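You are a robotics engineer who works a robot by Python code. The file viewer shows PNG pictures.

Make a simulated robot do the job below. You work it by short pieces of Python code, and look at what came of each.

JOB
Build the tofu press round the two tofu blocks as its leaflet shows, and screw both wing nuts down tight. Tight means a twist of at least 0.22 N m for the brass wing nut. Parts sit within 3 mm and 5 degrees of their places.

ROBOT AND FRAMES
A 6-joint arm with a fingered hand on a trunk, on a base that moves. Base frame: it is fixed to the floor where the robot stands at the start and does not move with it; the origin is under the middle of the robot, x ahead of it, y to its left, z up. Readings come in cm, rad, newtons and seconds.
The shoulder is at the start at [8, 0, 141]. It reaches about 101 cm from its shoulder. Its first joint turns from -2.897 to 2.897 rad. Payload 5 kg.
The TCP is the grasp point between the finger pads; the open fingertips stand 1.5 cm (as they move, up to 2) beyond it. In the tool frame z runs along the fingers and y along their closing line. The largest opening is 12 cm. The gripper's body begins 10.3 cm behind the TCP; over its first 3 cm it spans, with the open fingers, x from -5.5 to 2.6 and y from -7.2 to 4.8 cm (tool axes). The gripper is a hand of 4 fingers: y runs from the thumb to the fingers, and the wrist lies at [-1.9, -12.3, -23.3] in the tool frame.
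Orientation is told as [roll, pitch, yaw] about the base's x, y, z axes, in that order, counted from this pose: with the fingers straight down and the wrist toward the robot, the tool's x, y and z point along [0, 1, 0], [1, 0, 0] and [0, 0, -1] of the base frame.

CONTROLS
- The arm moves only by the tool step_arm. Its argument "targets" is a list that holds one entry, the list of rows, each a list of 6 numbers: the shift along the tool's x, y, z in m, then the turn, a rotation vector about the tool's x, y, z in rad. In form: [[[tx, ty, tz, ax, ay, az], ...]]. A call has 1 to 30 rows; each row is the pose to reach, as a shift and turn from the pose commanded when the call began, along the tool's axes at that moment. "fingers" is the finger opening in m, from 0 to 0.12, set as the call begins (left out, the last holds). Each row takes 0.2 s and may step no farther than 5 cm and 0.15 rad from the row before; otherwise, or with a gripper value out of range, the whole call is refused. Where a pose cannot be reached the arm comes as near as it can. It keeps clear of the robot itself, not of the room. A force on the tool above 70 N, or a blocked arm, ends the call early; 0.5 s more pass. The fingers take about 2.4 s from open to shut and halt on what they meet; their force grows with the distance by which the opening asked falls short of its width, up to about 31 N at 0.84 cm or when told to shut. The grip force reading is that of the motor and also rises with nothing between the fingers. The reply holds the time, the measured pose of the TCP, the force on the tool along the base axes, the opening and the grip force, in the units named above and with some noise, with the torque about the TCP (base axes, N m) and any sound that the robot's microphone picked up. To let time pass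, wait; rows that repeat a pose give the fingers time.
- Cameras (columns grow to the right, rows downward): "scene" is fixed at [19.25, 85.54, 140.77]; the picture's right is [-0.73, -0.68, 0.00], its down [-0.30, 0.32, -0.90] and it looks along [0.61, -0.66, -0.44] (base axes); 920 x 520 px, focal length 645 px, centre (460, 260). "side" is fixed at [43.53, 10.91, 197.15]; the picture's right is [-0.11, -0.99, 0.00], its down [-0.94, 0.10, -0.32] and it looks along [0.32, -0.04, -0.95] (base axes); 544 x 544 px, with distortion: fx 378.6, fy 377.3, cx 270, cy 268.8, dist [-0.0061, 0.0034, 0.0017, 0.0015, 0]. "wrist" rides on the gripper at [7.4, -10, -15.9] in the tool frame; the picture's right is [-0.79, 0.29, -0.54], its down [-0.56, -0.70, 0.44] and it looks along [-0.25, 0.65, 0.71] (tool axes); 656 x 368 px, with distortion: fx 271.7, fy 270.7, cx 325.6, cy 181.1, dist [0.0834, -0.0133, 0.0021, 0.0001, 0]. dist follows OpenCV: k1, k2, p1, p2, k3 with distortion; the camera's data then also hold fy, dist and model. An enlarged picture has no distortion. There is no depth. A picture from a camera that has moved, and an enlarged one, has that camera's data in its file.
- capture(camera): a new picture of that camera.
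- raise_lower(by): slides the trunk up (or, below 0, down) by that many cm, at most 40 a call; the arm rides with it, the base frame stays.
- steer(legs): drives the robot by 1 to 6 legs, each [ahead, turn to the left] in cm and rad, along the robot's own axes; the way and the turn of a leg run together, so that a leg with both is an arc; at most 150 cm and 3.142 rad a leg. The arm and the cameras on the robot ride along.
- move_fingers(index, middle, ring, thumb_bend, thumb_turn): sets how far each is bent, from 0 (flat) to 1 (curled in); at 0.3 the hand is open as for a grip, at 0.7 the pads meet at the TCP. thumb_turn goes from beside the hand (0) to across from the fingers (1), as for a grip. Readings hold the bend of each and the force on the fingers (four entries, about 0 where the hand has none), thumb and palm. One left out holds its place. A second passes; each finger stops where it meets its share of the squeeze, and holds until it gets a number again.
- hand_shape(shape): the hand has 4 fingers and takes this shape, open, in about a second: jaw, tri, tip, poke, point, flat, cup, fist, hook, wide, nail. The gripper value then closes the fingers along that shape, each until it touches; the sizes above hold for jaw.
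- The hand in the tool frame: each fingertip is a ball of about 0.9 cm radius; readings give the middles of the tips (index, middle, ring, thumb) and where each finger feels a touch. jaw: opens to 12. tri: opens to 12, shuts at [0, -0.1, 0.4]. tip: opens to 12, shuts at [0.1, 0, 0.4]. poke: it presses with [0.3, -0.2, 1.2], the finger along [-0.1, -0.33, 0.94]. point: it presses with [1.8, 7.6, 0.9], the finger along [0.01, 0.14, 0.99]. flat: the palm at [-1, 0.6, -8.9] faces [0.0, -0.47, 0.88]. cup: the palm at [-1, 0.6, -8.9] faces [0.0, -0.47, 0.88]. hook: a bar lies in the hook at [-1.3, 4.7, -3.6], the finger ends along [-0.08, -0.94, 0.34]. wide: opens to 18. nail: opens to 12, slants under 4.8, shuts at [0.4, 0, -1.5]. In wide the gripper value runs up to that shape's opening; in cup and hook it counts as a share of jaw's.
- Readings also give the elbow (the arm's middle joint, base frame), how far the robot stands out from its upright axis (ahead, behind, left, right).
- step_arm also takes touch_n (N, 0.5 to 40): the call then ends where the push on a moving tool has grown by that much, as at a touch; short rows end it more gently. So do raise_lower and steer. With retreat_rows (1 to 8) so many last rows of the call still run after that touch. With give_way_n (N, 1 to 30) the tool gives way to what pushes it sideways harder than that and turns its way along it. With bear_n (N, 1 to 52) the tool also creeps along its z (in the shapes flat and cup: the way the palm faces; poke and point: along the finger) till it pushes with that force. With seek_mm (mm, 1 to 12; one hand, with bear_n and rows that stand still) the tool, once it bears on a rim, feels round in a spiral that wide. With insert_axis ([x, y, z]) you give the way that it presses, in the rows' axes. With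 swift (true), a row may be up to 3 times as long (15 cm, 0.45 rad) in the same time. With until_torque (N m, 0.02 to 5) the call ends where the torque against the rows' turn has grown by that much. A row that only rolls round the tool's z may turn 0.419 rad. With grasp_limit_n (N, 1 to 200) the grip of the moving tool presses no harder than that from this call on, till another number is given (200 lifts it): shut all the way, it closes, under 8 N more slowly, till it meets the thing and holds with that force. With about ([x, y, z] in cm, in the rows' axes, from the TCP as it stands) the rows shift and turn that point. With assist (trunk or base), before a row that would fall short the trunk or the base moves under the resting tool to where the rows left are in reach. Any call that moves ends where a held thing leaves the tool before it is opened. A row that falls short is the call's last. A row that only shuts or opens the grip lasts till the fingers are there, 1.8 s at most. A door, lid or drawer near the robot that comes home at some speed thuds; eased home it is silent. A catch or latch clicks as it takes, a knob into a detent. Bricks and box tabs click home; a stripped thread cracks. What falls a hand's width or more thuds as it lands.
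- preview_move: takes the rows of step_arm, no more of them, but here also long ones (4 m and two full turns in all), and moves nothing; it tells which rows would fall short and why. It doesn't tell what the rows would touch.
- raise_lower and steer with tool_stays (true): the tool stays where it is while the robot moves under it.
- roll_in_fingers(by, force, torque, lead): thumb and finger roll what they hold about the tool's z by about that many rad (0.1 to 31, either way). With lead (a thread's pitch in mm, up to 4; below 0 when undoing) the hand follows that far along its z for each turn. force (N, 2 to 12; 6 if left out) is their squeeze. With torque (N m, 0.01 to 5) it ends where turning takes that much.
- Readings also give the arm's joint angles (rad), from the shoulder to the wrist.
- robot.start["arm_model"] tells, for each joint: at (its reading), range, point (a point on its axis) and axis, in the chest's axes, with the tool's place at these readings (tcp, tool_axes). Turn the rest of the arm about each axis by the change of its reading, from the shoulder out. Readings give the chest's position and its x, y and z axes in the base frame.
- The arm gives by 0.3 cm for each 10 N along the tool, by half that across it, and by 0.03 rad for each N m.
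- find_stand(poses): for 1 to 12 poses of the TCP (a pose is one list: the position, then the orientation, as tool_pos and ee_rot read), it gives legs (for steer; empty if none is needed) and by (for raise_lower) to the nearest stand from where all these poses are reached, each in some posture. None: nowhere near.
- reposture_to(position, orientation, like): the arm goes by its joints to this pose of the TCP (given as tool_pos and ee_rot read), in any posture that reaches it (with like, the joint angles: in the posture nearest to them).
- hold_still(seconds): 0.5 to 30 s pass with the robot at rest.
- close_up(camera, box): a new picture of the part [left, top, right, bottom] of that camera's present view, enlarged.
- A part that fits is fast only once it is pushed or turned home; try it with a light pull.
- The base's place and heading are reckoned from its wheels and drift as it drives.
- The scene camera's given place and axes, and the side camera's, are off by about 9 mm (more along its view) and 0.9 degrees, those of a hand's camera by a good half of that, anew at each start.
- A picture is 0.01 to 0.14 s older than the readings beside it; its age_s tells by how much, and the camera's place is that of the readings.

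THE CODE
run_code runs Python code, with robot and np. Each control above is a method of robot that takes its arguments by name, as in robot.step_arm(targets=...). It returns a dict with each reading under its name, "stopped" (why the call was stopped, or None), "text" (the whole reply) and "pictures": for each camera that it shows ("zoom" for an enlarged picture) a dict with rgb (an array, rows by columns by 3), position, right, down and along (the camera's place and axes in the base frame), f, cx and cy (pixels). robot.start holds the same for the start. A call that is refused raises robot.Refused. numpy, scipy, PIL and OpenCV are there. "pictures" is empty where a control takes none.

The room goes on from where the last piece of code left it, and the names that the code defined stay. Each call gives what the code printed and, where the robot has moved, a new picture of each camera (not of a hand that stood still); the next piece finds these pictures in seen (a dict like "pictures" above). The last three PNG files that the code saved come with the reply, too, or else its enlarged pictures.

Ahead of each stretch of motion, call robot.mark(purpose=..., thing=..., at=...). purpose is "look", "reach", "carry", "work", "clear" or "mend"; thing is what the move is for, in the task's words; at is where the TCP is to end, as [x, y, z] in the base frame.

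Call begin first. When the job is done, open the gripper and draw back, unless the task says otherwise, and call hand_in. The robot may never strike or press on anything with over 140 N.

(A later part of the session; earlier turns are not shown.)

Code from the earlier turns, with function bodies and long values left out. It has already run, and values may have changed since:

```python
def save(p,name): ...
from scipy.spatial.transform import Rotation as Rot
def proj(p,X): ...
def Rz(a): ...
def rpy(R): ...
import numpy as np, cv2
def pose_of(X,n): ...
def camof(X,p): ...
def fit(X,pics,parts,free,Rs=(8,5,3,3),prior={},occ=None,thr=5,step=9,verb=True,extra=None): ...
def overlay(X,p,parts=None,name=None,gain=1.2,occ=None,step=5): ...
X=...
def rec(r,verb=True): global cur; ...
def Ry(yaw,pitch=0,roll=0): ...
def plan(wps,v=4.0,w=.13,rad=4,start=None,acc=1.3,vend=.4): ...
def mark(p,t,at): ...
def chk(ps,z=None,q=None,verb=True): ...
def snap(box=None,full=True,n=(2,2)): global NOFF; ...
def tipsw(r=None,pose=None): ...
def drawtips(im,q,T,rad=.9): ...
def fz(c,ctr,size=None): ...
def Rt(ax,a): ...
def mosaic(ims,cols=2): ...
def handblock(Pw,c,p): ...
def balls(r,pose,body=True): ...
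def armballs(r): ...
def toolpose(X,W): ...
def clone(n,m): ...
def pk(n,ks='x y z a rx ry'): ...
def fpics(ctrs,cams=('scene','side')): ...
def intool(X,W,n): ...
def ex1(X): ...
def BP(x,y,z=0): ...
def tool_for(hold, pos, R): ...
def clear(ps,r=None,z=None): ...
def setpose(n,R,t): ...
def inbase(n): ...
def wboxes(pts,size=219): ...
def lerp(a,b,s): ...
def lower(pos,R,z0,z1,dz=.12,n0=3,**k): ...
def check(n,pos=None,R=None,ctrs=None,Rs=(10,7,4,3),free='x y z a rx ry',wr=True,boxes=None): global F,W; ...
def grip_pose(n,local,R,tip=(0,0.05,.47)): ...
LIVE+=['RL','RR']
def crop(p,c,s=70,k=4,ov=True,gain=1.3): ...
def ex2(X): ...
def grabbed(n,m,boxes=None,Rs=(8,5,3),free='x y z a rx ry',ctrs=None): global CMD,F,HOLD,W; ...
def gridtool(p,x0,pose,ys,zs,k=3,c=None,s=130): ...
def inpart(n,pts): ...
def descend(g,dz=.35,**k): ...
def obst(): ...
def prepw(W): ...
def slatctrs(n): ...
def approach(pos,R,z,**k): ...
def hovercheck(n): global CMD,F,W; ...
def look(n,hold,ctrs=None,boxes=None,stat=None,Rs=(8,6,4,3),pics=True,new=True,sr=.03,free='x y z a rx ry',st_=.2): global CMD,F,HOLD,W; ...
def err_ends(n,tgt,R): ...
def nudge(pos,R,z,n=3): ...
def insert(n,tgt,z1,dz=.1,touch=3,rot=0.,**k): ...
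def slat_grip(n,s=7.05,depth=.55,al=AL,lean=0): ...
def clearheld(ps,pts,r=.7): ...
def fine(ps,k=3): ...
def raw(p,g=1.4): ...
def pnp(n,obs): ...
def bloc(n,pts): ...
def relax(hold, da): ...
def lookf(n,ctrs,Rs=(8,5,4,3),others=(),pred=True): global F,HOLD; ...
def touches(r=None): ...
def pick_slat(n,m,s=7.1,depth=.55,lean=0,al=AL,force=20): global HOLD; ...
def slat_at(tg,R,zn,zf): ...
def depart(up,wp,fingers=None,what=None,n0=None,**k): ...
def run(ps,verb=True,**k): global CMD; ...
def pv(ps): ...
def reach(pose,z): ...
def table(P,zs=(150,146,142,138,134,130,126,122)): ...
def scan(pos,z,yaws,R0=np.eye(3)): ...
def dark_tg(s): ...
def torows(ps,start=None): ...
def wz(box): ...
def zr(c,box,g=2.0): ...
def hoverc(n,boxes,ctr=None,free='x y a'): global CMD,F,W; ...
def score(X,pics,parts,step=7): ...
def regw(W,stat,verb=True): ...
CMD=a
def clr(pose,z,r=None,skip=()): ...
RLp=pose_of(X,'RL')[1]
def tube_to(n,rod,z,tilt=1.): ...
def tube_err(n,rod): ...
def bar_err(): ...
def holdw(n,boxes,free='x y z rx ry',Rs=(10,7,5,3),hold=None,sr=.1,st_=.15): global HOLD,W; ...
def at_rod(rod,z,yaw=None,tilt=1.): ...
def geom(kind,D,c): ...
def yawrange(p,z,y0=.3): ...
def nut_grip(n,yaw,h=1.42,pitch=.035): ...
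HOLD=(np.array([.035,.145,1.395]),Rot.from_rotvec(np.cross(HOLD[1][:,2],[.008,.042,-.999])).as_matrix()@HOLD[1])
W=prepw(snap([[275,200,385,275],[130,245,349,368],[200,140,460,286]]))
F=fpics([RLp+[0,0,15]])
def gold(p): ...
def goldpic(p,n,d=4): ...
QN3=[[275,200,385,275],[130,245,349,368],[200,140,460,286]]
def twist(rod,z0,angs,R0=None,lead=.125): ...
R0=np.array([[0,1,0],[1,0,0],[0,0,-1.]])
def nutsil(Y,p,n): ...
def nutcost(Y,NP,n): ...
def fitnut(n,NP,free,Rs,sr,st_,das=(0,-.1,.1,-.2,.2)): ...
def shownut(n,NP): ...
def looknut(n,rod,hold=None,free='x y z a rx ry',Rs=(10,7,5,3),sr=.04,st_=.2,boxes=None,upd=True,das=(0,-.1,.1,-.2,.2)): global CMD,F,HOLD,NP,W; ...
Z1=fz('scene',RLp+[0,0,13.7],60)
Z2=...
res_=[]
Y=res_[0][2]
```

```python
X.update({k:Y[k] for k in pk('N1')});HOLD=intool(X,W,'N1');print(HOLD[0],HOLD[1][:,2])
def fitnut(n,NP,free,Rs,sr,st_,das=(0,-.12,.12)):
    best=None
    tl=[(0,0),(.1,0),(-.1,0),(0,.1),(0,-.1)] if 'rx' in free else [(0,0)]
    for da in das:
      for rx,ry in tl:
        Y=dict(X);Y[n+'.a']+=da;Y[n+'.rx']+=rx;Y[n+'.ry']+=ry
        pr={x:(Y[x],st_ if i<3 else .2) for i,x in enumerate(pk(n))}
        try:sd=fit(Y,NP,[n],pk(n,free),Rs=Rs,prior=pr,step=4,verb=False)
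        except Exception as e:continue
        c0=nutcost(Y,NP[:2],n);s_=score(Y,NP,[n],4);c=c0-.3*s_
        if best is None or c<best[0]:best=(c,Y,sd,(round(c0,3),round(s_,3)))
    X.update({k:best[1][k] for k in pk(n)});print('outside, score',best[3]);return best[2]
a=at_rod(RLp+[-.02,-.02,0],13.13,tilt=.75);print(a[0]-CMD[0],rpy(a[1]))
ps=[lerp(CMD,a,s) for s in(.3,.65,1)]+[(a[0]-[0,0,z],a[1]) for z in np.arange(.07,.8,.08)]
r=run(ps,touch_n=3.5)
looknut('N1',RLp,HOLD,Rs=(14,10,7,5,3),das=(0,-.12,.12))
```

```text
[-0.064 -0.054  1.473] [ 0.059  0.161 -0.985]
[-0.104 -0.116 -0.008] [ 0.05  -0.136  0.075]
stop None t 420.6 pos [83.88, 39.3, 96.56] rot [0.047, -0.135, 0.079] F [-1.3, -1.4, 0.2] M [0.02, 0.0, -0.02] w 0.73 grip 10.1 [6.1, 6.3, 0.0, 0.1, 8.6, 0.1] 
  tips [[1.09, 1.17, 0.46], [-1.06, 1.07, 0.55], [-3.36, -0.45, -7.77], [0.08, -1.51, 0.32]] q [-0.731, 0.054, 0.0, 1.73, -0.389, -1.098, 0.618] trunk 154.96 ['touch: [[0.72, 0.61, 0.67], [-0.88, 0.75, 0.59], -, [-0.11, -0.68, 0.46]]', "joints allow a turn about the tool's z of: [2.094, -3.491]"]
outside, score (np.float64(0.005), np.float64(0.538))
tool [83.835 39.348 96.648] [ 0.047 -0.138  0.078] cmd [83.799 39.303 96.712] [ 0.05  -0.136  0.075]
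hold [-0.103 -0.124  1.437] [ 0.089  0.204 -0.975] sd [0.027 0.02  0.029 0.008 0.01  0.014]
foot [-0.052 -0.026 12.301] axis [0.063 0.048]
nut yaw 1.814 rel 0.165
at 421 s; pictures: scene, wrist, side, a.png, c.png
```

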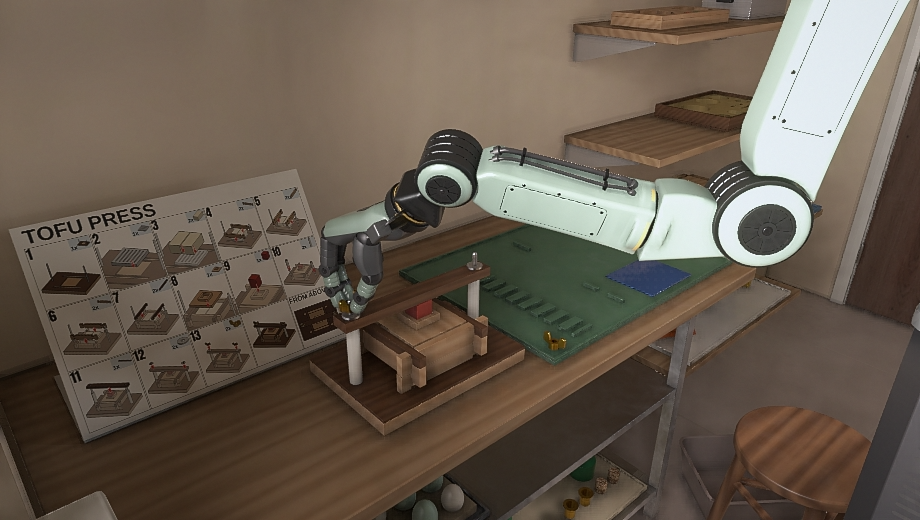

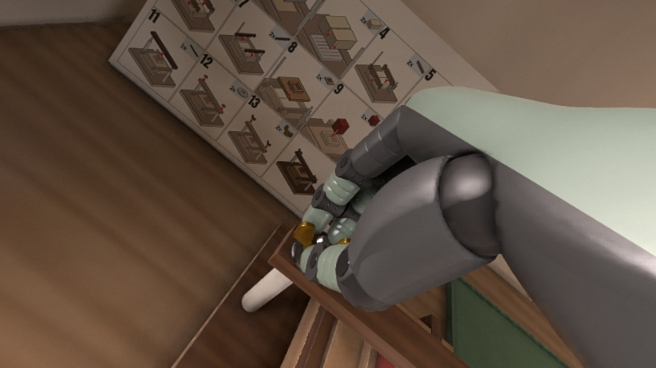

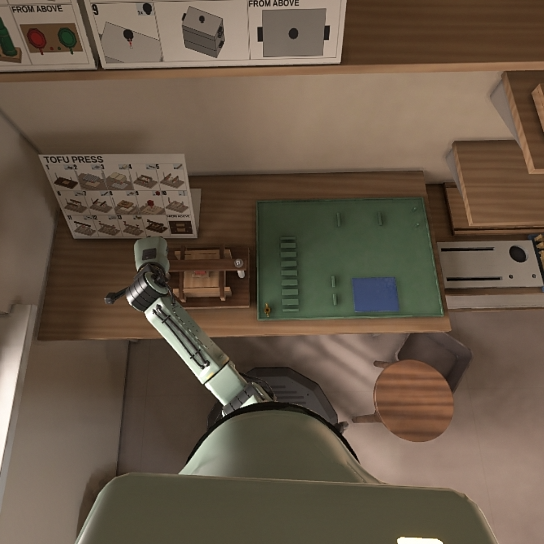

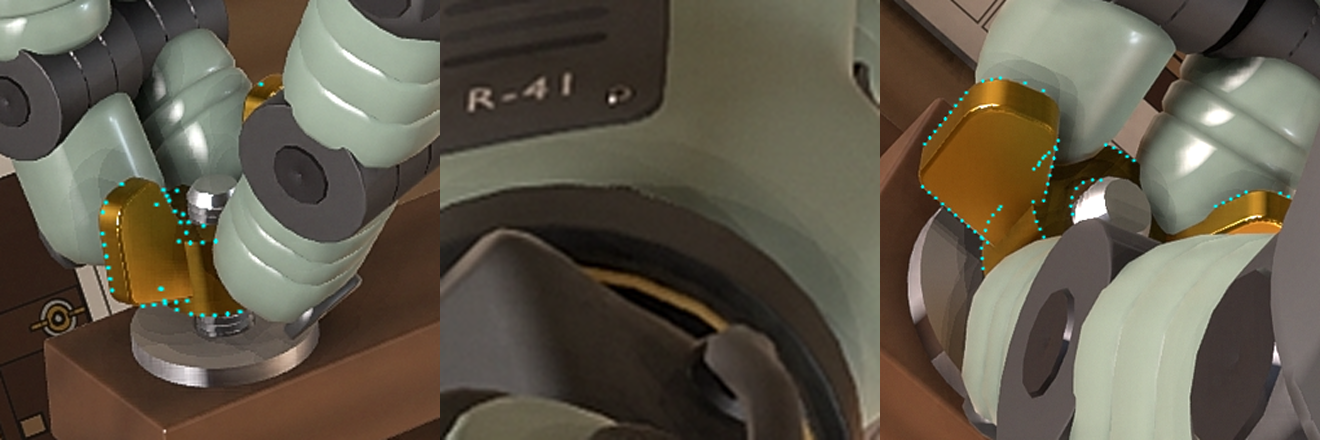

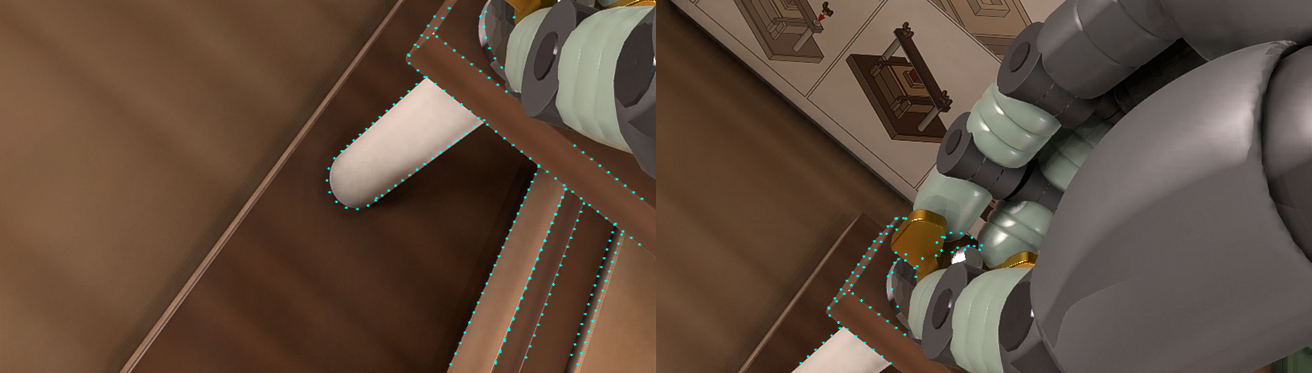

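```python
r=run([CMD],fingers=.026);print([l for l in r['text'].split('\n') if ':' not in l or 'sound' in l])
setpose('N1',Rz(1.81),RLp+[0,0,11.9])
Z1=fz('scene',RLp+[0,0,12.7],70);save(raw(Z1,1.6),'b.png')
looknut('N1',RLp,None,Rs=(20,14,10,7,5,3),st_=.4)
```

```text
stop None t 422.0 pos [83.83, 39.16, 96.64] rot [0.047, -0.135, 0.079] F [0.3, -0.2, -0.2] M [0.03, 0.01, 0.01] w 2.64 grip 0.1 [0.1, 0.1, 0.0, 0.0, 0.0, 0.0] 
  tips [[1.06, 2.25, 0.51], [-1.15, 2.28, 0.51], [-3.33, -0.85, -6.64], [-0.02, -2.28, 0.33]] q [-0.731, 0.054, 0.0, 1.728, -0.389, -1.096, 0.618] trunk 154.96 ['mean force: [-0.16, -0.2, -0.17]', "joints allow a turn about the tool's z of: [2.094, -3.491]"]
[]
outside, score (np.float64(0.008), np.float64(0.624))
tool [83.772 39.412 96.669] [ 0.046 -0.137  0.078] cmd [83.835 39.348 96.648] [ 0.047 -0.138  0.078]
hold [-0.106 -0.075  1.493] [ 0.043  0.151 -0.988] sd [0.019 0.013 0.022 0.004 0.007 0.007]
foot [-0.06   0.041 12.274] axis [ 0.014 -0.002]
nut yaw 1.808 rel 0.159
at 422 s; pictures: scene, wrist, side, b.png, a.png, c.png
```

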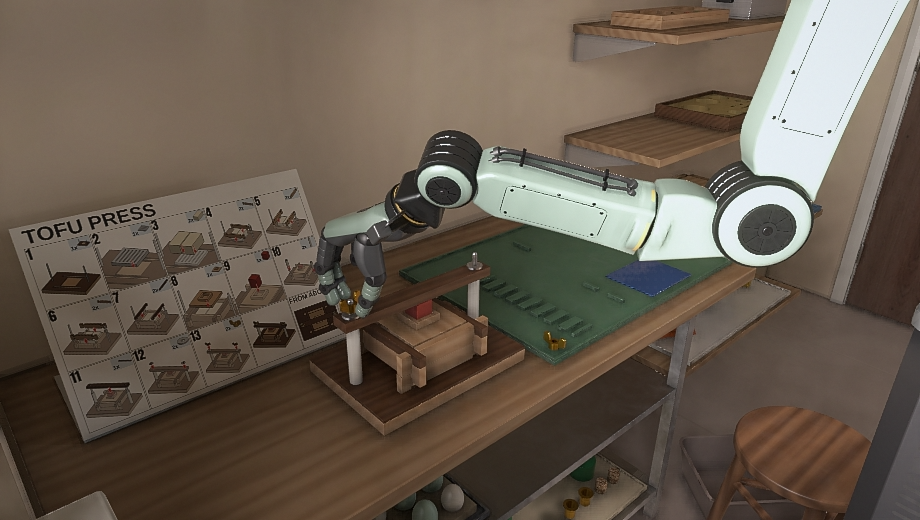

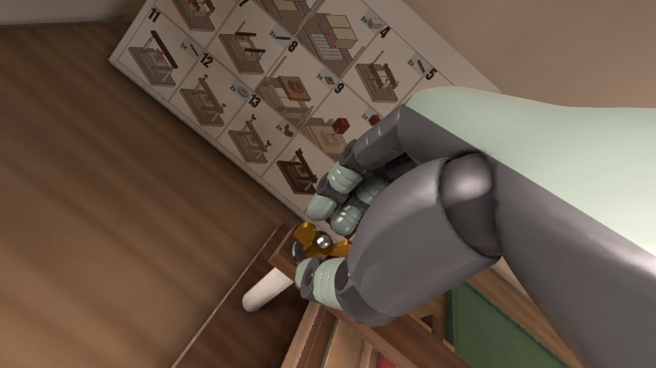

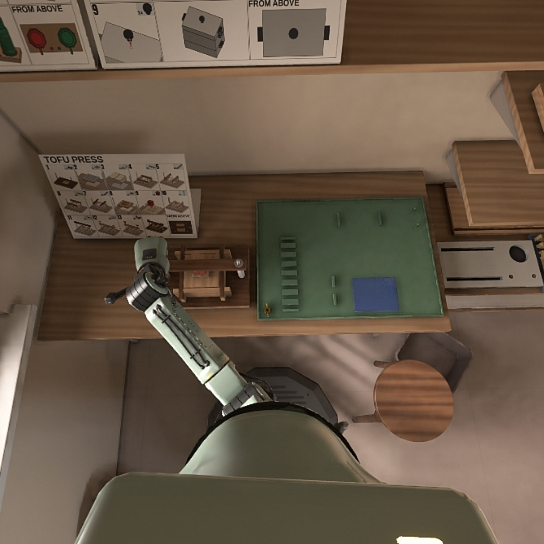

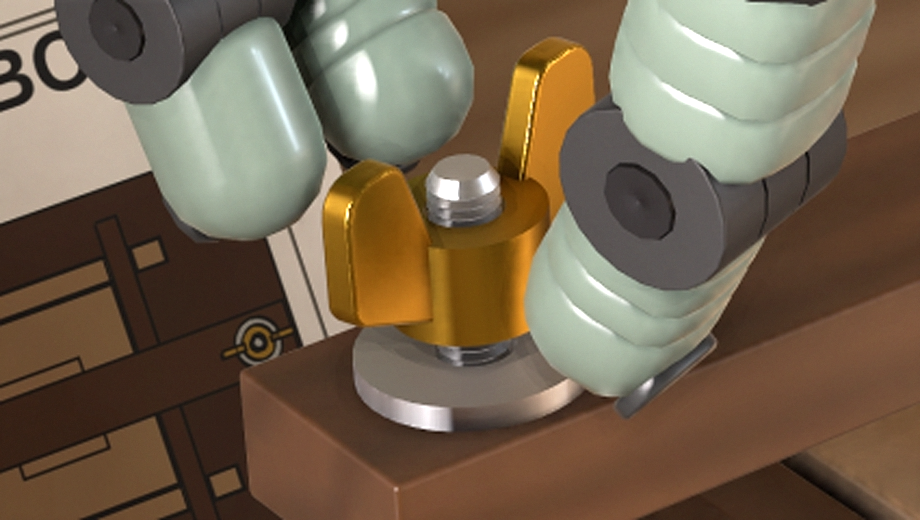

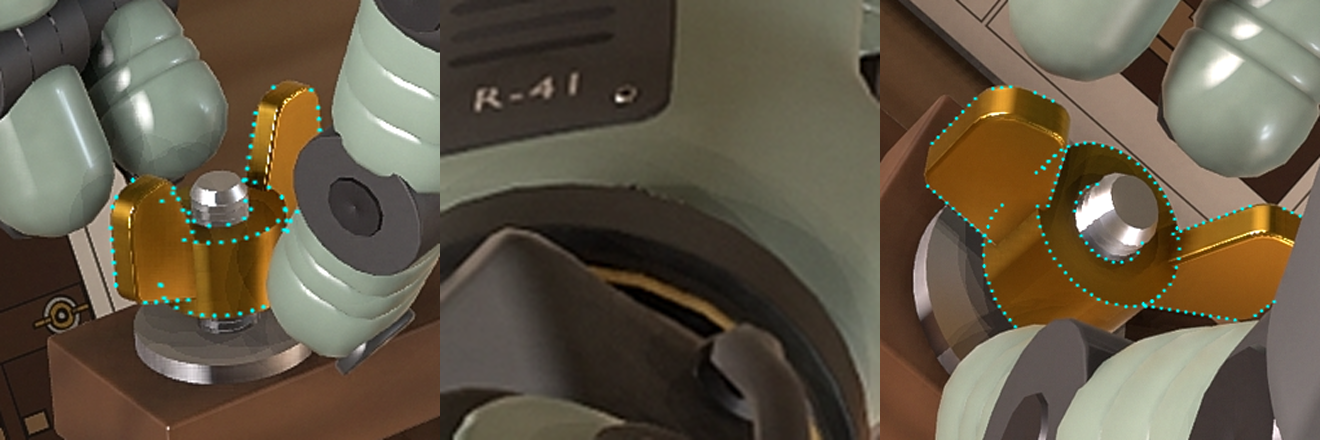

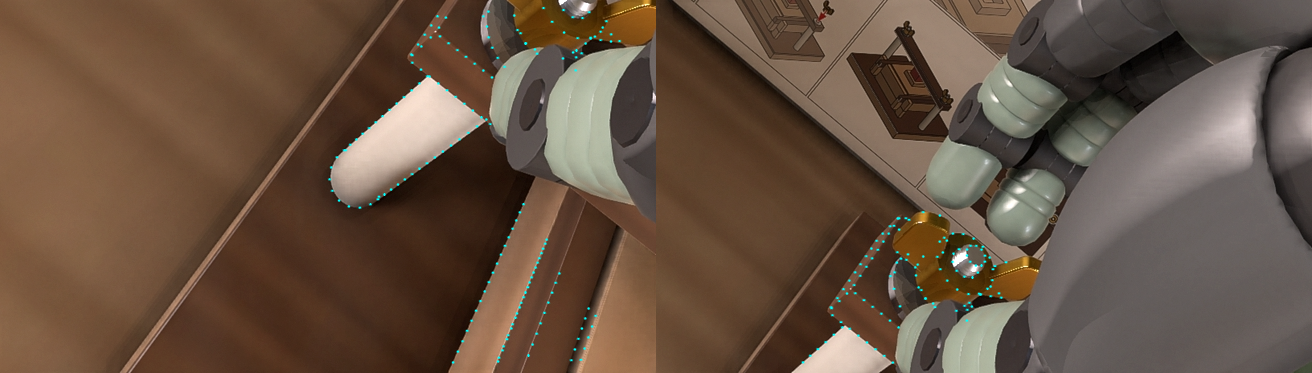

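```python
def hub_pose(n,rod,yaw,h=1.12,pitch=.02,off=(0,.03)):
    R=Rz(yaw)@Rot.from_rotvec([0,-pitch,0]).as_matrix()@Ry(0);z=pose_of(X,n)[1][2]
    return (np.r_[rod[:2],z+h]-R@np.array([off[0],off[1],.45])*[1,1,0],R)
g=hub_pose('N1',RLp,X['N1.a']-np.pi/2);print(g[0],CMD[0])
ps=[lerp(CMD,g,s) for s in(.25,.65,1)]
run(ps);r=run([CMD]*3,fingers=0,grasp_limit_n=12)
looknut('N1',RLp,None,Rs=(10,7,5,3))
```

```text
[83.927 39.335 96.297] [83.772 39.412 96.669]
stop None t 422.9 pos [84.11, 39.33, 96.35] rot [-0.004, -0.025, 0.235] F [1.0, -0.6, 0.1] M [0.0, -0.03, 0.01] w 2.64 grip 0.1 [0.0, 0.0, 0.0, 0.1, 0.1, 0.0] 
  tips [[1.06, 2.25, 0.51], [-1.1, 2.21, 0.56], [-3.32, -0.95, -6.62], [-0.02, -2.28, 0.33]] q [-0.675, 0.113, 0.0, 1.696, -0.229, -1.178, 0.356] trunk 154.89 ["joints allow a turn about the tool's z of: [2.618, -2.793]"]
stop None t 424.6 pos [84.11, 39.35, 96.39] rot [-0.002, -0.026, 0.235] F [0.8, 2.0, 0.4] M [0.04, -0.05, 0.0] w 0.76 grip 8.2 [6.3, 3.3, 0.1, 0.1, 7.5, 0.0] 
  tips [[1.25, 0.78, 0.45], [-1.2, 0.97, 0.4], [-3.35, -0.77, -7.12], [-0.06, -1.83, 0.31]] q [-0.675, 0.113, 0.0, 1.698, -0.229, -1.176, 0.36] trunk 154.89 ['mean force: [0.4, 0.72, 0.2]', 'touch: [[0.62, 0.52, 0.58], [-0.65, 0.51, 0.34], -, [0.07, -0.97, 0.28]]', "joints allow a turn about the tool's z of: [2.618, -2.793]"]
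outside, score (np.float64(0.006), np.float64(0.534))
tool [83.998 39.341 96.328] [ 0.    -0.028  0.233] cmd [83.927 39.335 96.297] [ 0.    -0.02   0.237]
hold [ 0.031 -0.091  1.204] [-0.019  0.035 -0.999] sd [0.021 0.016 0.024 0.006 0.009 0.01 ]
foot [-0.03   0.015 12.219] axis [ 0.012 -0.017]
nut yaw 1.812 rel 0.008
at 425 s; pictures: scene, wrist, side, a.png, c.png
```

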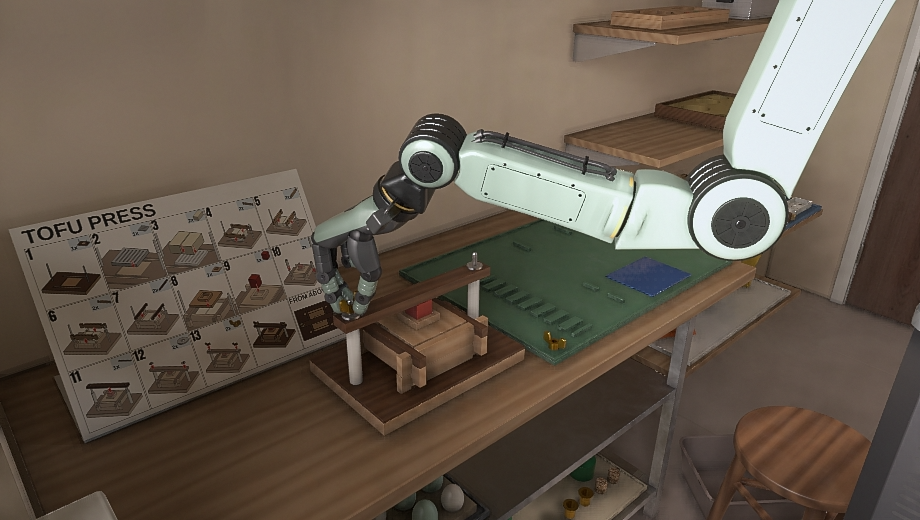

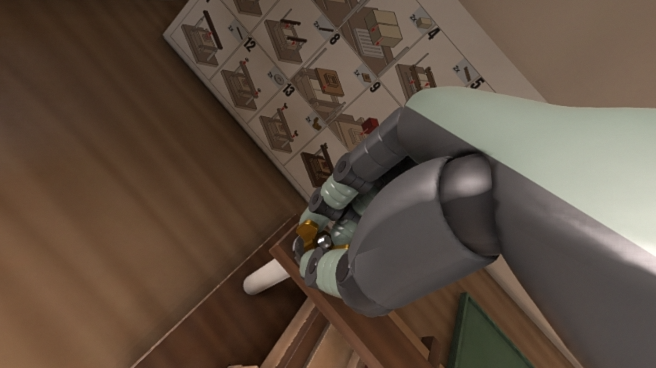

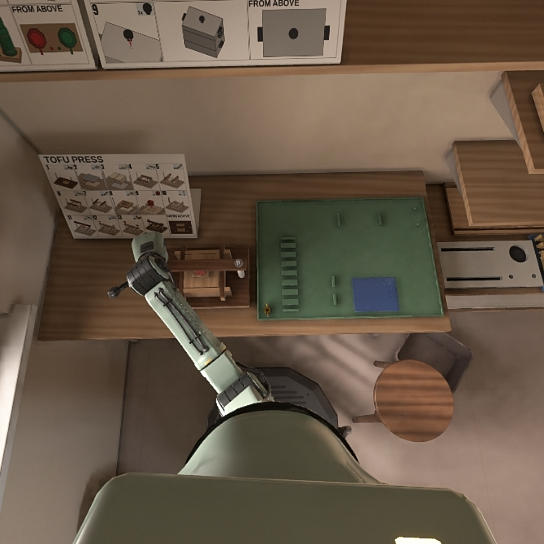

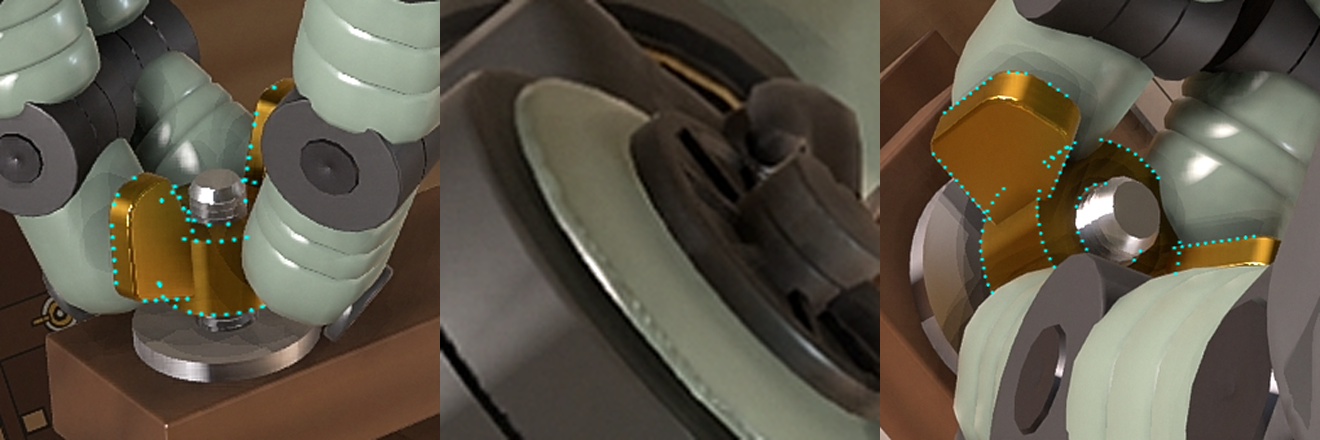

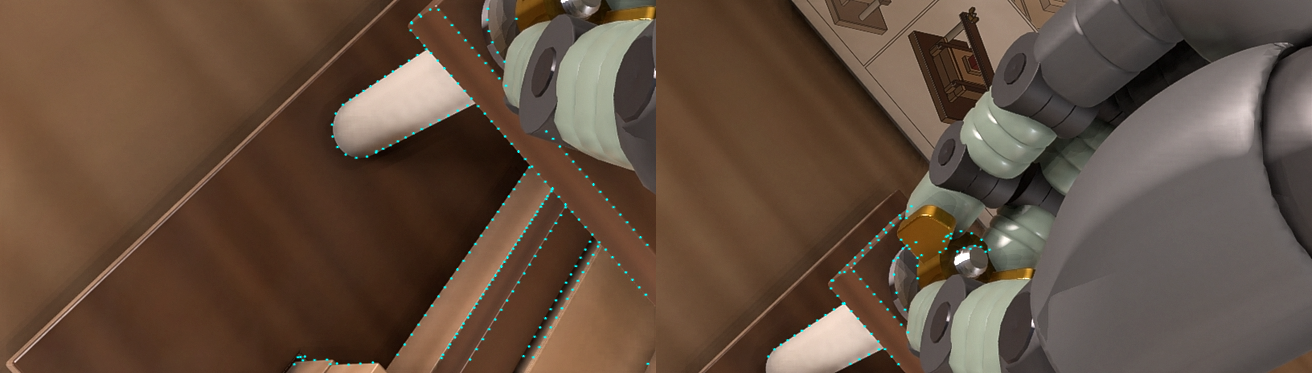

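```python
HOLD=(np.array([.02,-.05,HOLD[0][2]]),HOLD[1])
z0=pose_of(X,'N1')[1][2]-RLp[2]
ps=twist(RLp,z0,[0,0,0,.05,.14,.26,.39,.52,.65,.78,.91,1.04,1.17,1.3,1.42,1.5,1.55]);t=pv(ps);assert 'every row' in t
mark('work','wing nut',ps[-1][0])
r=run(ps,bear_n=4,until_torque=.15);print([l for l in r['text'].split('\n') if ':' not in l or 'sound' in l])
looknut('N1',RLp,HOLD,Rs=(14,10,7,5,3),st_=.3,boxes=[[275,200,385,275],[130,100,349,223],[150,200,410,346]])
```

```text
every row is in reach
fingertips at the last pose, as now bent (base frame): [[85.4, 38.7, 95.8], [83.1, 37.9, 95.9], [80.6, 39.3, 103.3], [83.6, 40.9, 95.9]]
stop None t 428.4 pos [84.14, 39.27, 96.16] rot [0.001, -0.031, -1.314] F [-1.3, -0.3, 3.6] M [0.03, -0.03, 0.02] w 0.79 grip 12.2 [6.9, 6.8, 0.0, 0.0, 9.7, 0.0] 
  tips [[1.22, 0.58, 0.54], [-1.23, 0.94, 0.27], [-3.36, -0.46, -7.81], [-0.08, -1.69, 0.29]] q [-0.855, 0.539, 0.0, 1.058, -0.621, -1.894, 1.957] trunk 154.89 ['touch: [[0.56, 0.5, 0.52], [-1.02, 0.5, 0.32], -, [-0.22, -0.87, 0.42]]', "joints allow a turn about the tool's z of: [0.698, -4.189]"]
[]
outside, score (np.float64(0.004), np.float64(0.54))
tool [84.07  39.386 96.138] [ 0.002 -0.032 -1.305] cmd [83.932 39.34  96.062] [ 0.002 -0.032 -1.315]
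hold [-0.109 -0.054  1.048] [ 0.006  0.055 -0.998] sd [0.017 0.017 0.015 0.006 0.009 0.01 ]
foot [-0.004  0.034 12.184] axis [ 0.01  -0.021]
nut yaw 0.452 rel 0.187
at 428 s; pictures: scene, wrist, side, a.png, c.png
```

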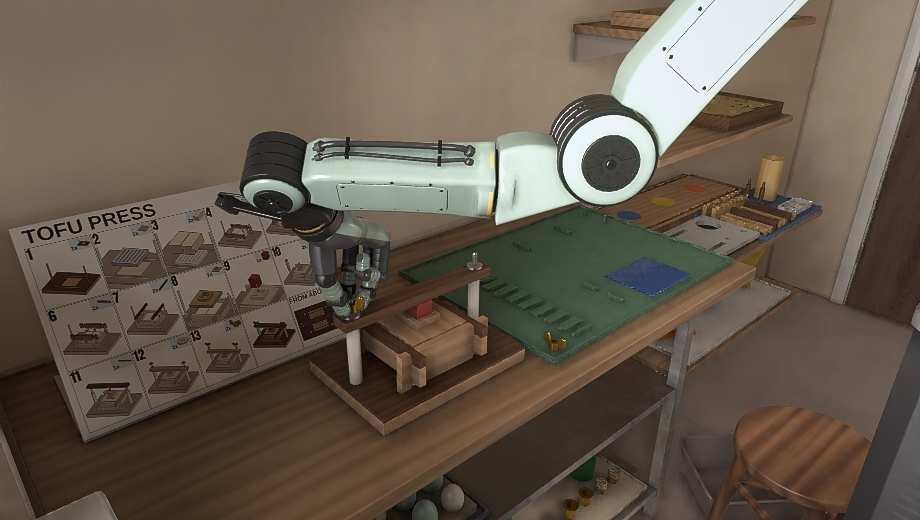

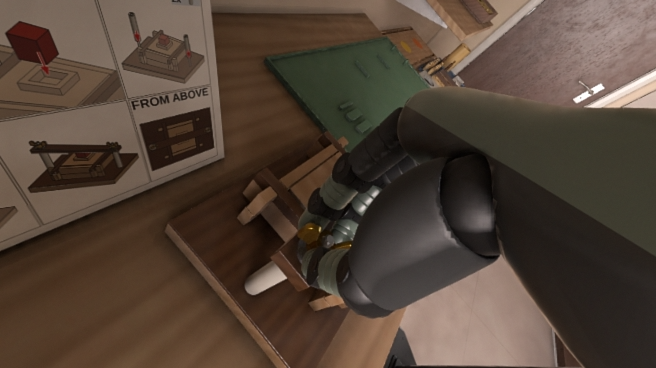

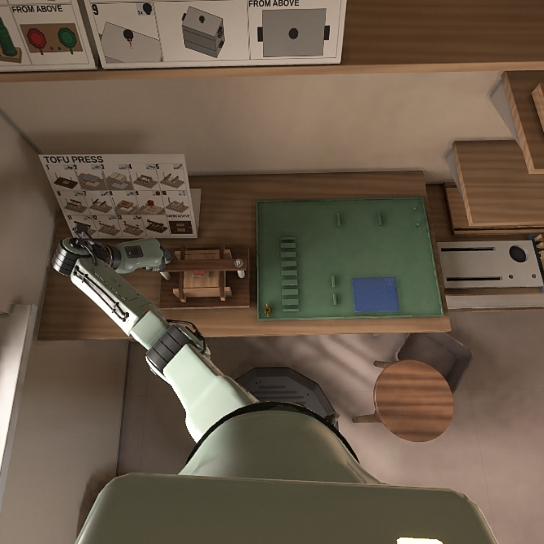

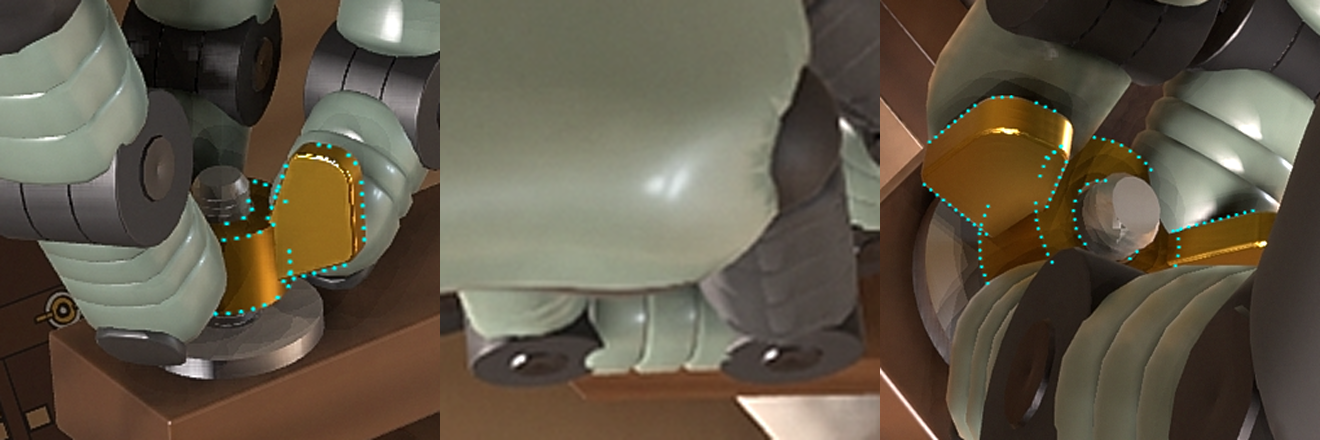

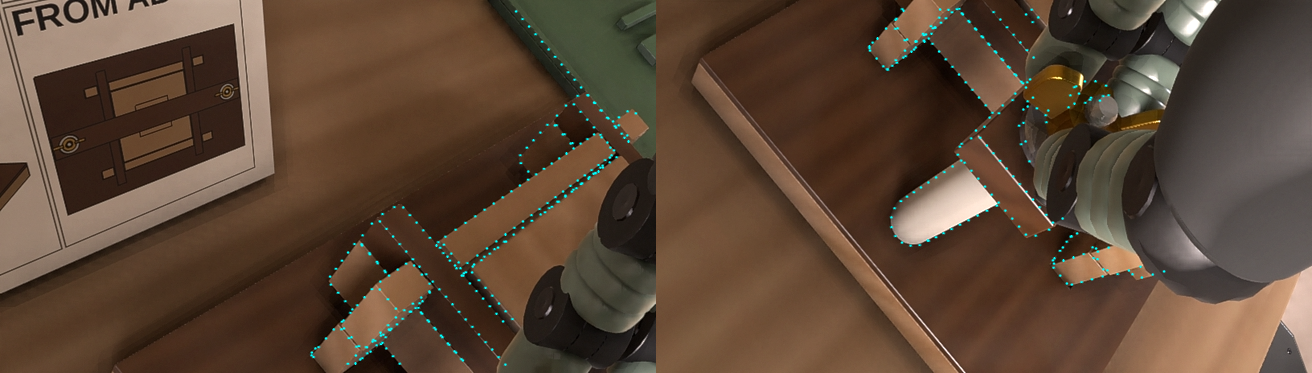

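```python
NL=[(0,pose_of(X,'N1')[1][2]-RLp[2],X['N1.a'])]
n2=pose_of(X,'n2')[1]
def n2_grip(off=-.23):
    g=nut_grip('n2',X['n2.a']+np.pi/2,h=1.42,pitch=.03);R=g[1]
    return (pose_of(X,'n2')[1]+[0,0,1.42]+R@np.array([0,off,0])*[1,1,0],R)
g=n2_grip();print(g[0])
c=CMD;up=(c[0]+[0,0,3.2],c[1])
wps=[up,(np.array([81,33,101.]),Ry(-.6)),(np.array([76,20,100.]),Ry(.6)),(g[0]+[0,0,9],g[1]),(g[0]+[0,0,3.0],g[1])]
ps=plan(wps,v=3.8,w=.14,rad=1.5);print(len(ps));chk(ps+[g]);clear(ps[4:]);t=pv(ps+[g])
for p in ps[:7]:print(p[0],rpy(p[1]))
```

```text
[69.732  8.773 82.402]
26
rows 27 maxerr 0.01 qmin [-0.86 -0.16  1.11 -0.69 -1.96 -2.01] qmax [ 0.32  0.53  2.13  0.68 -1.32  1.92] maxdq 0.23 elbow low [ 36.  12. 114.] elbow end [ 42.   9. 114.]
clear {'RL': (3.8, 0), 'RR': (4.6, 10)}
every row is in reach
fingertips at the last pose, as now bent (base frame): [[68.1, 9.4, 81.8], [70.5, 9.7, 82.0], [72.7, 8.0, 90.1], [69.4, 7.1, 82.0]]
[84.07  39.386 97.449] [ 0.002 -0.032 -1.305]
[83.788 38.801 99.316] [ 0.002 -0.029 -1.24 ]
[83.203 37.583 99.807] [ 0.001 -0.023 -1.106]
[ 82.599  36.327 100.134] [ 0.001 -0.017 -0.967]
[ 81.995  35.071 100.461] [ 0.001 -0.01  -0.829]
[ 81.393  33.805 100.771] [ 0.    -0.004 -0.69 ]
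[ 80.799  32.446 100.915] [ 0.    -0.001 -0.551]
at 428 s; pictures: scene, wrist, side
```

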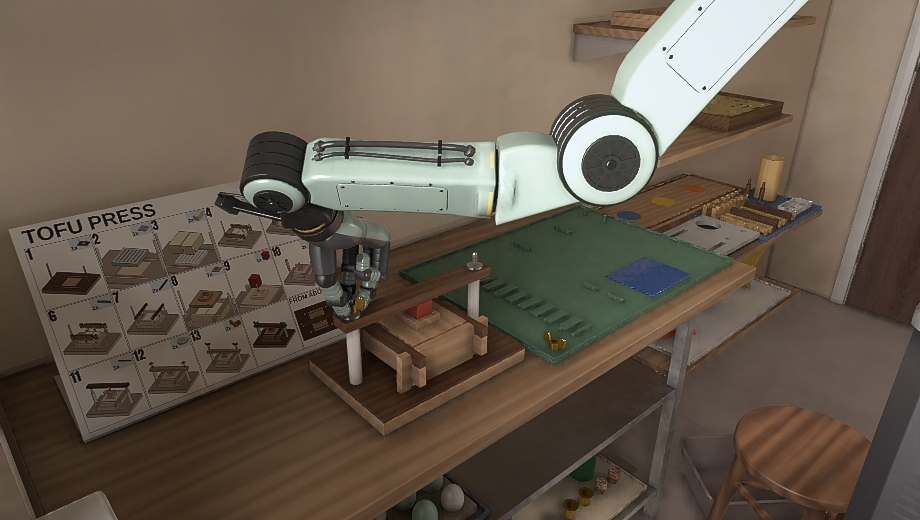

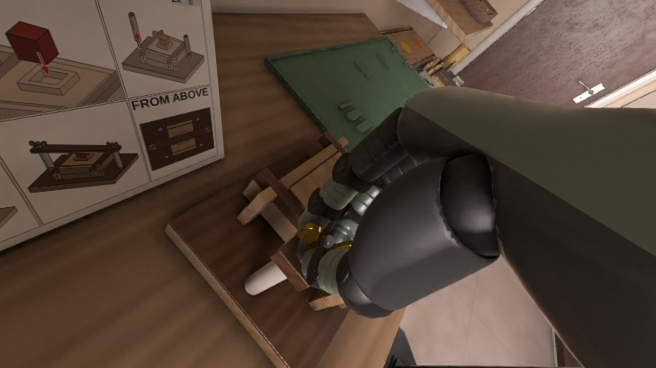

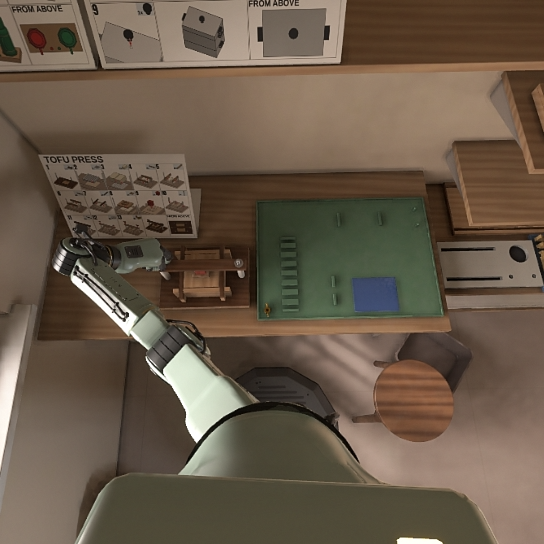

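```python
wps[0]=(c[0]+[0,0,4.2],Rz(.06)@c[1]);wps[1]=(np.array([81,33,101.3]),Ry(-.6))
ps=plan(wps,v=3.8,w=.14,rad=1.2);print(len(ps),[p[0].round(1) for p in ps[:4]]);t=pv(ps);assert 'every row' in t
mark('clear','wing nut',CMD[0]);run([CMD],fingers=.022)
mark('reach','wing nut',g[0]);run(ps,fingers=.015)
QN=[[240,190,380,290],[130,100,460,286]]
hoverc('n2',QN,ctr=n2+[0,0,2],free='x y a')
def nutfix(n,rod,size=(70,40)):
    c=pose_of(X,n)[1]+[0,0,1];NP=[goldpic(fz('scene',c),n),goldpic(fz('side',c),n)]
    X[n+'.rx']=X[n+'.ry']=0.;X[n+'.x'],X[n+'.y']=rod[:2]
    fitnut(n,NP,'z a',(20,14,10,7,5,3),.04,.4,das=np.arange(0,np.pi,.2));Rs_=(5,3)
    sd=fit(X,NP,[n],pk(n,'x y z a'),Rs=Rs_,prior={x:(X[x],.03) for x in pk(n,'x y')},step=4,verb=False)
    print(n,'foot',(pose_of(X,n)[1]-rod).round(3),'yaw',round(X[n+'.a']%np.pi,3),'sd',np.array(list(sd.values())));return NP
NPL=nutfix('N1',RLp)
```

```text
26 [array([84.1, 39.4, 97.4]), array([84. , 39.2, 99.9]), array([ 83.4,  38. , 100.6]), array([ 82.7,  36.6, 100.8])]
every row is in reach
fingertips at the last pose, as now bent (base frame): [[68.2, 9.4, 84.8], [70.6, 9.7, 85.0], [72.7, 8.0, 93.1], [69.5, 7.1, 84.9]]
stop None t 429.9 pos [84.13, 39.17, 96.01] rot [0.0, -0.031, -1.314] F [-0.2, 1.0, 0.5] M [-0.01, -0.01, 0.03] w 2.22 grip 0.0 [0.1, 0.1, 0.1, 0.0, 0.1, 0.0] 
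  tips [[1.15, 2.01, 0.45], [-1.22, 1.95, 0.5], [-3.33, -0.83, -6.58], [-0.03, -2.15, 0.3]] q [-0.855, 0.539, 0.0, 1.054, -0.62, -1.892, 1.957] trunk 154.89 ['mean force: [0.1, -0.09, 0.99]', "joints allow a turn about the tool's z of: [0.698, -4.189]"]
stop None t 435.5 pos [69.36, 8.74, 85.29] rot [0.006, -0.034, 1.572] F [0.2, -0.2, -0.3] M [0.04, 0.0, 0.01] w 1.47 grip 0.0 [0.0, 0.0, 0.0, 0.0, 0.0, 0.1] 
  tips [[1.15, 1.57, 0.54], [-1.2, 1.6, 0.47], [-3.25, -0.85, -6.55], [-0.03, -1.84, 0.42]] q [0.321, 0.024, 0.0, 1.478, 0.623, -1.782, -1.946] trunk 154.89 ["joints allow a turn about the tool's z of: [1.047, -0.698]"]
reg 0.7 [np.float64(-0.011), np.float64(0.066), np.float64(-0.011), np.float64(-0.0), np.float64(-0.0), np.float64(0.001)]
n 160 med 0.21 inl 0.95
part moved [-0.001 -0.004  0.   ] -0.0009350917536270365
tool [69.368  8.692 85.257] [ 0.008 -0.034  1.572] cmd [69.732  8.773 85.402] [-0.    -0.03   1.581]
[[-1.507  1.292  3.798]
 [ 0.844  1.302  3.849]
 [ 2.933 -1.397 10.765]
 [-0.352 -2.129  3.794]]
outside, score (np.float64(0.015), np.float64(0.566))
N1 foot [ 0.007 -0.009 12.198] yaw 0.445 sd [0.018 0.013 0.016 0.011]
at 436 s; pictures: scene, wrist, side, a.png, c.png
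```

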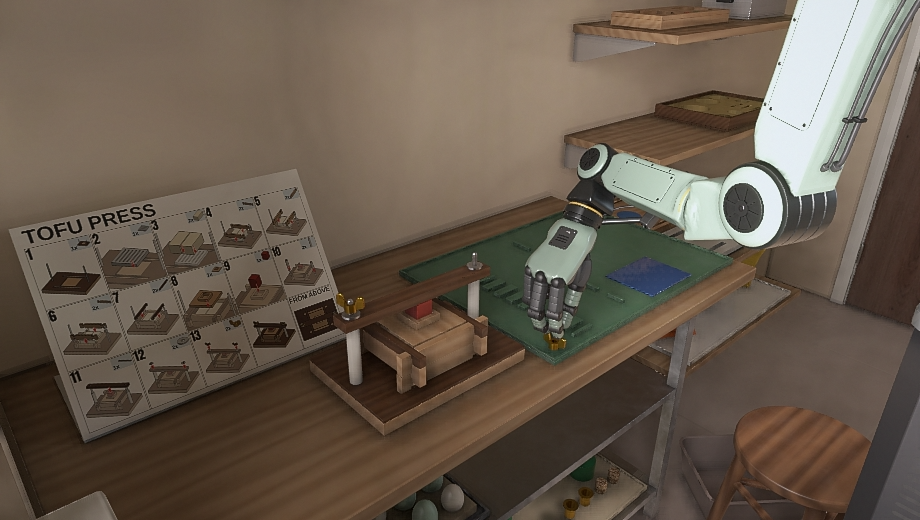

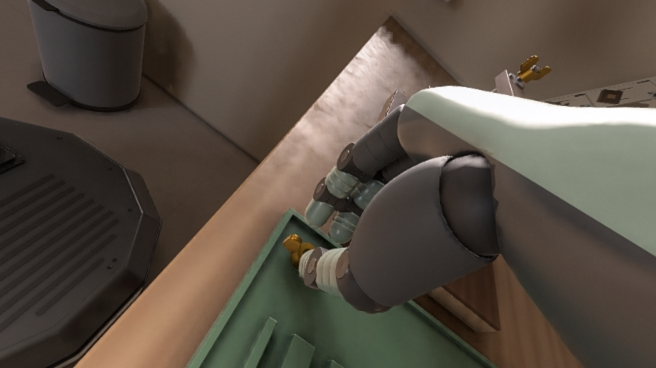

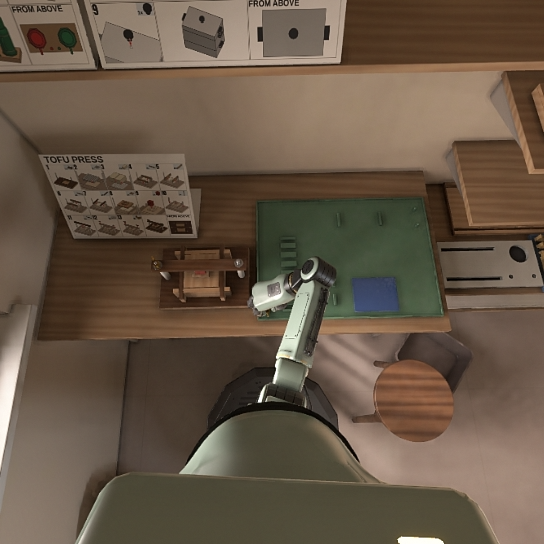

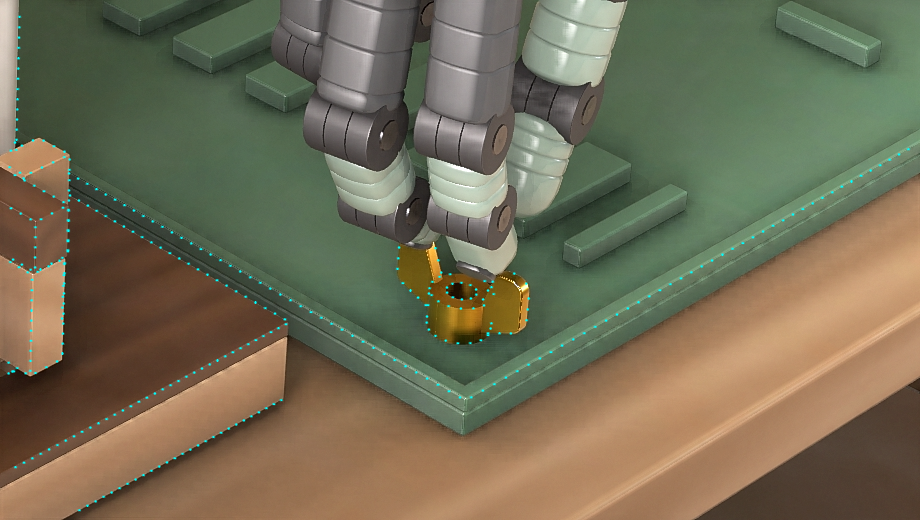

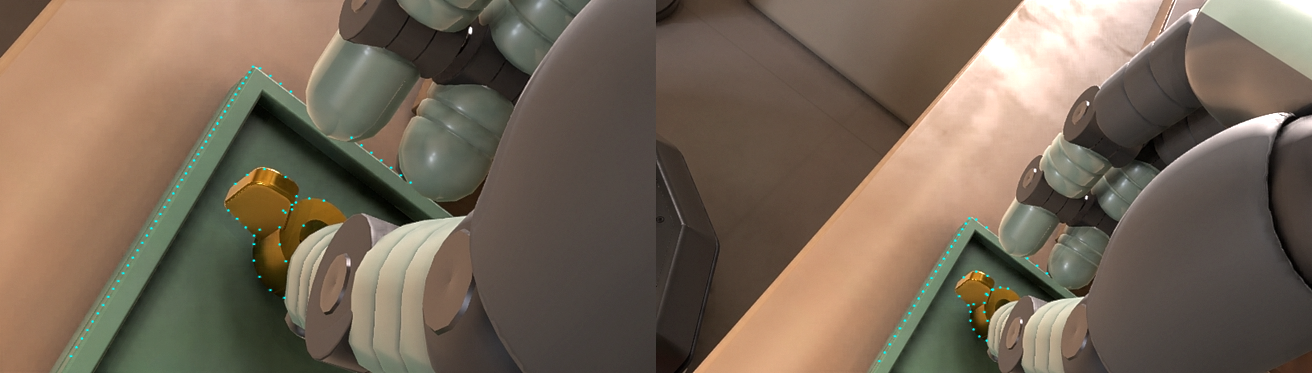

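```python
g=n2_grip(off=-.2)
run([(g[0]+[0,0,z],g[1]) for z in(2.5,2.0,1.5,1.2)])
hoverc('n2',QN,ctr=n2+[0,0,2],free='x y a')
```

```text
stop None t 436.6 pos [69.89, 8.92, 83.59] rot [0.003, -0.027, 1.579] F [-0.4, 0.0, 0.4] M [0.02, 0.0, -0.02] w 1.47 grip 0.0 [0.0, 0.1, 0.0, 0.1, 0.0, 0.0] 
  tips [[1.15, 1.57, 0.54], [-1.2, 1.6, 0.47], [-3.25, -0.85, -6.55], [-0.03, -1.84, 0.42]] q [0.309, 0.038, 0.0, 1.415, 0.614, -1.735, -1.976] trunk 154.89 ["joints allow a turn about the tool's z of: [1.047, -0.873]"]
reg 0.731 [np.float64(-0.025), np.float64(0.082), np.float64(-0.047), np.float64(-0.0), np.float64(0.0), np.float64(-0.001)]
n 112 med 0.36 inl 0.97
part moved [0.001 0.    0.   ] -0.0003981707171268403
tool [69.722  8.846 83.665] [ 0.003 -0.027  1.582] cmd [69.731  8.799 83.602] [-0.   -0.03  1.58]
[[-1.164  1.428  2.188]
 [ 1.186  1.462  2.252]
 [ 3.262 -1.169  9.199]
 [ 0.024 -1.981  2.214]]
at 437 s; pictures: scene, wrist, side, a.png, c.png
```

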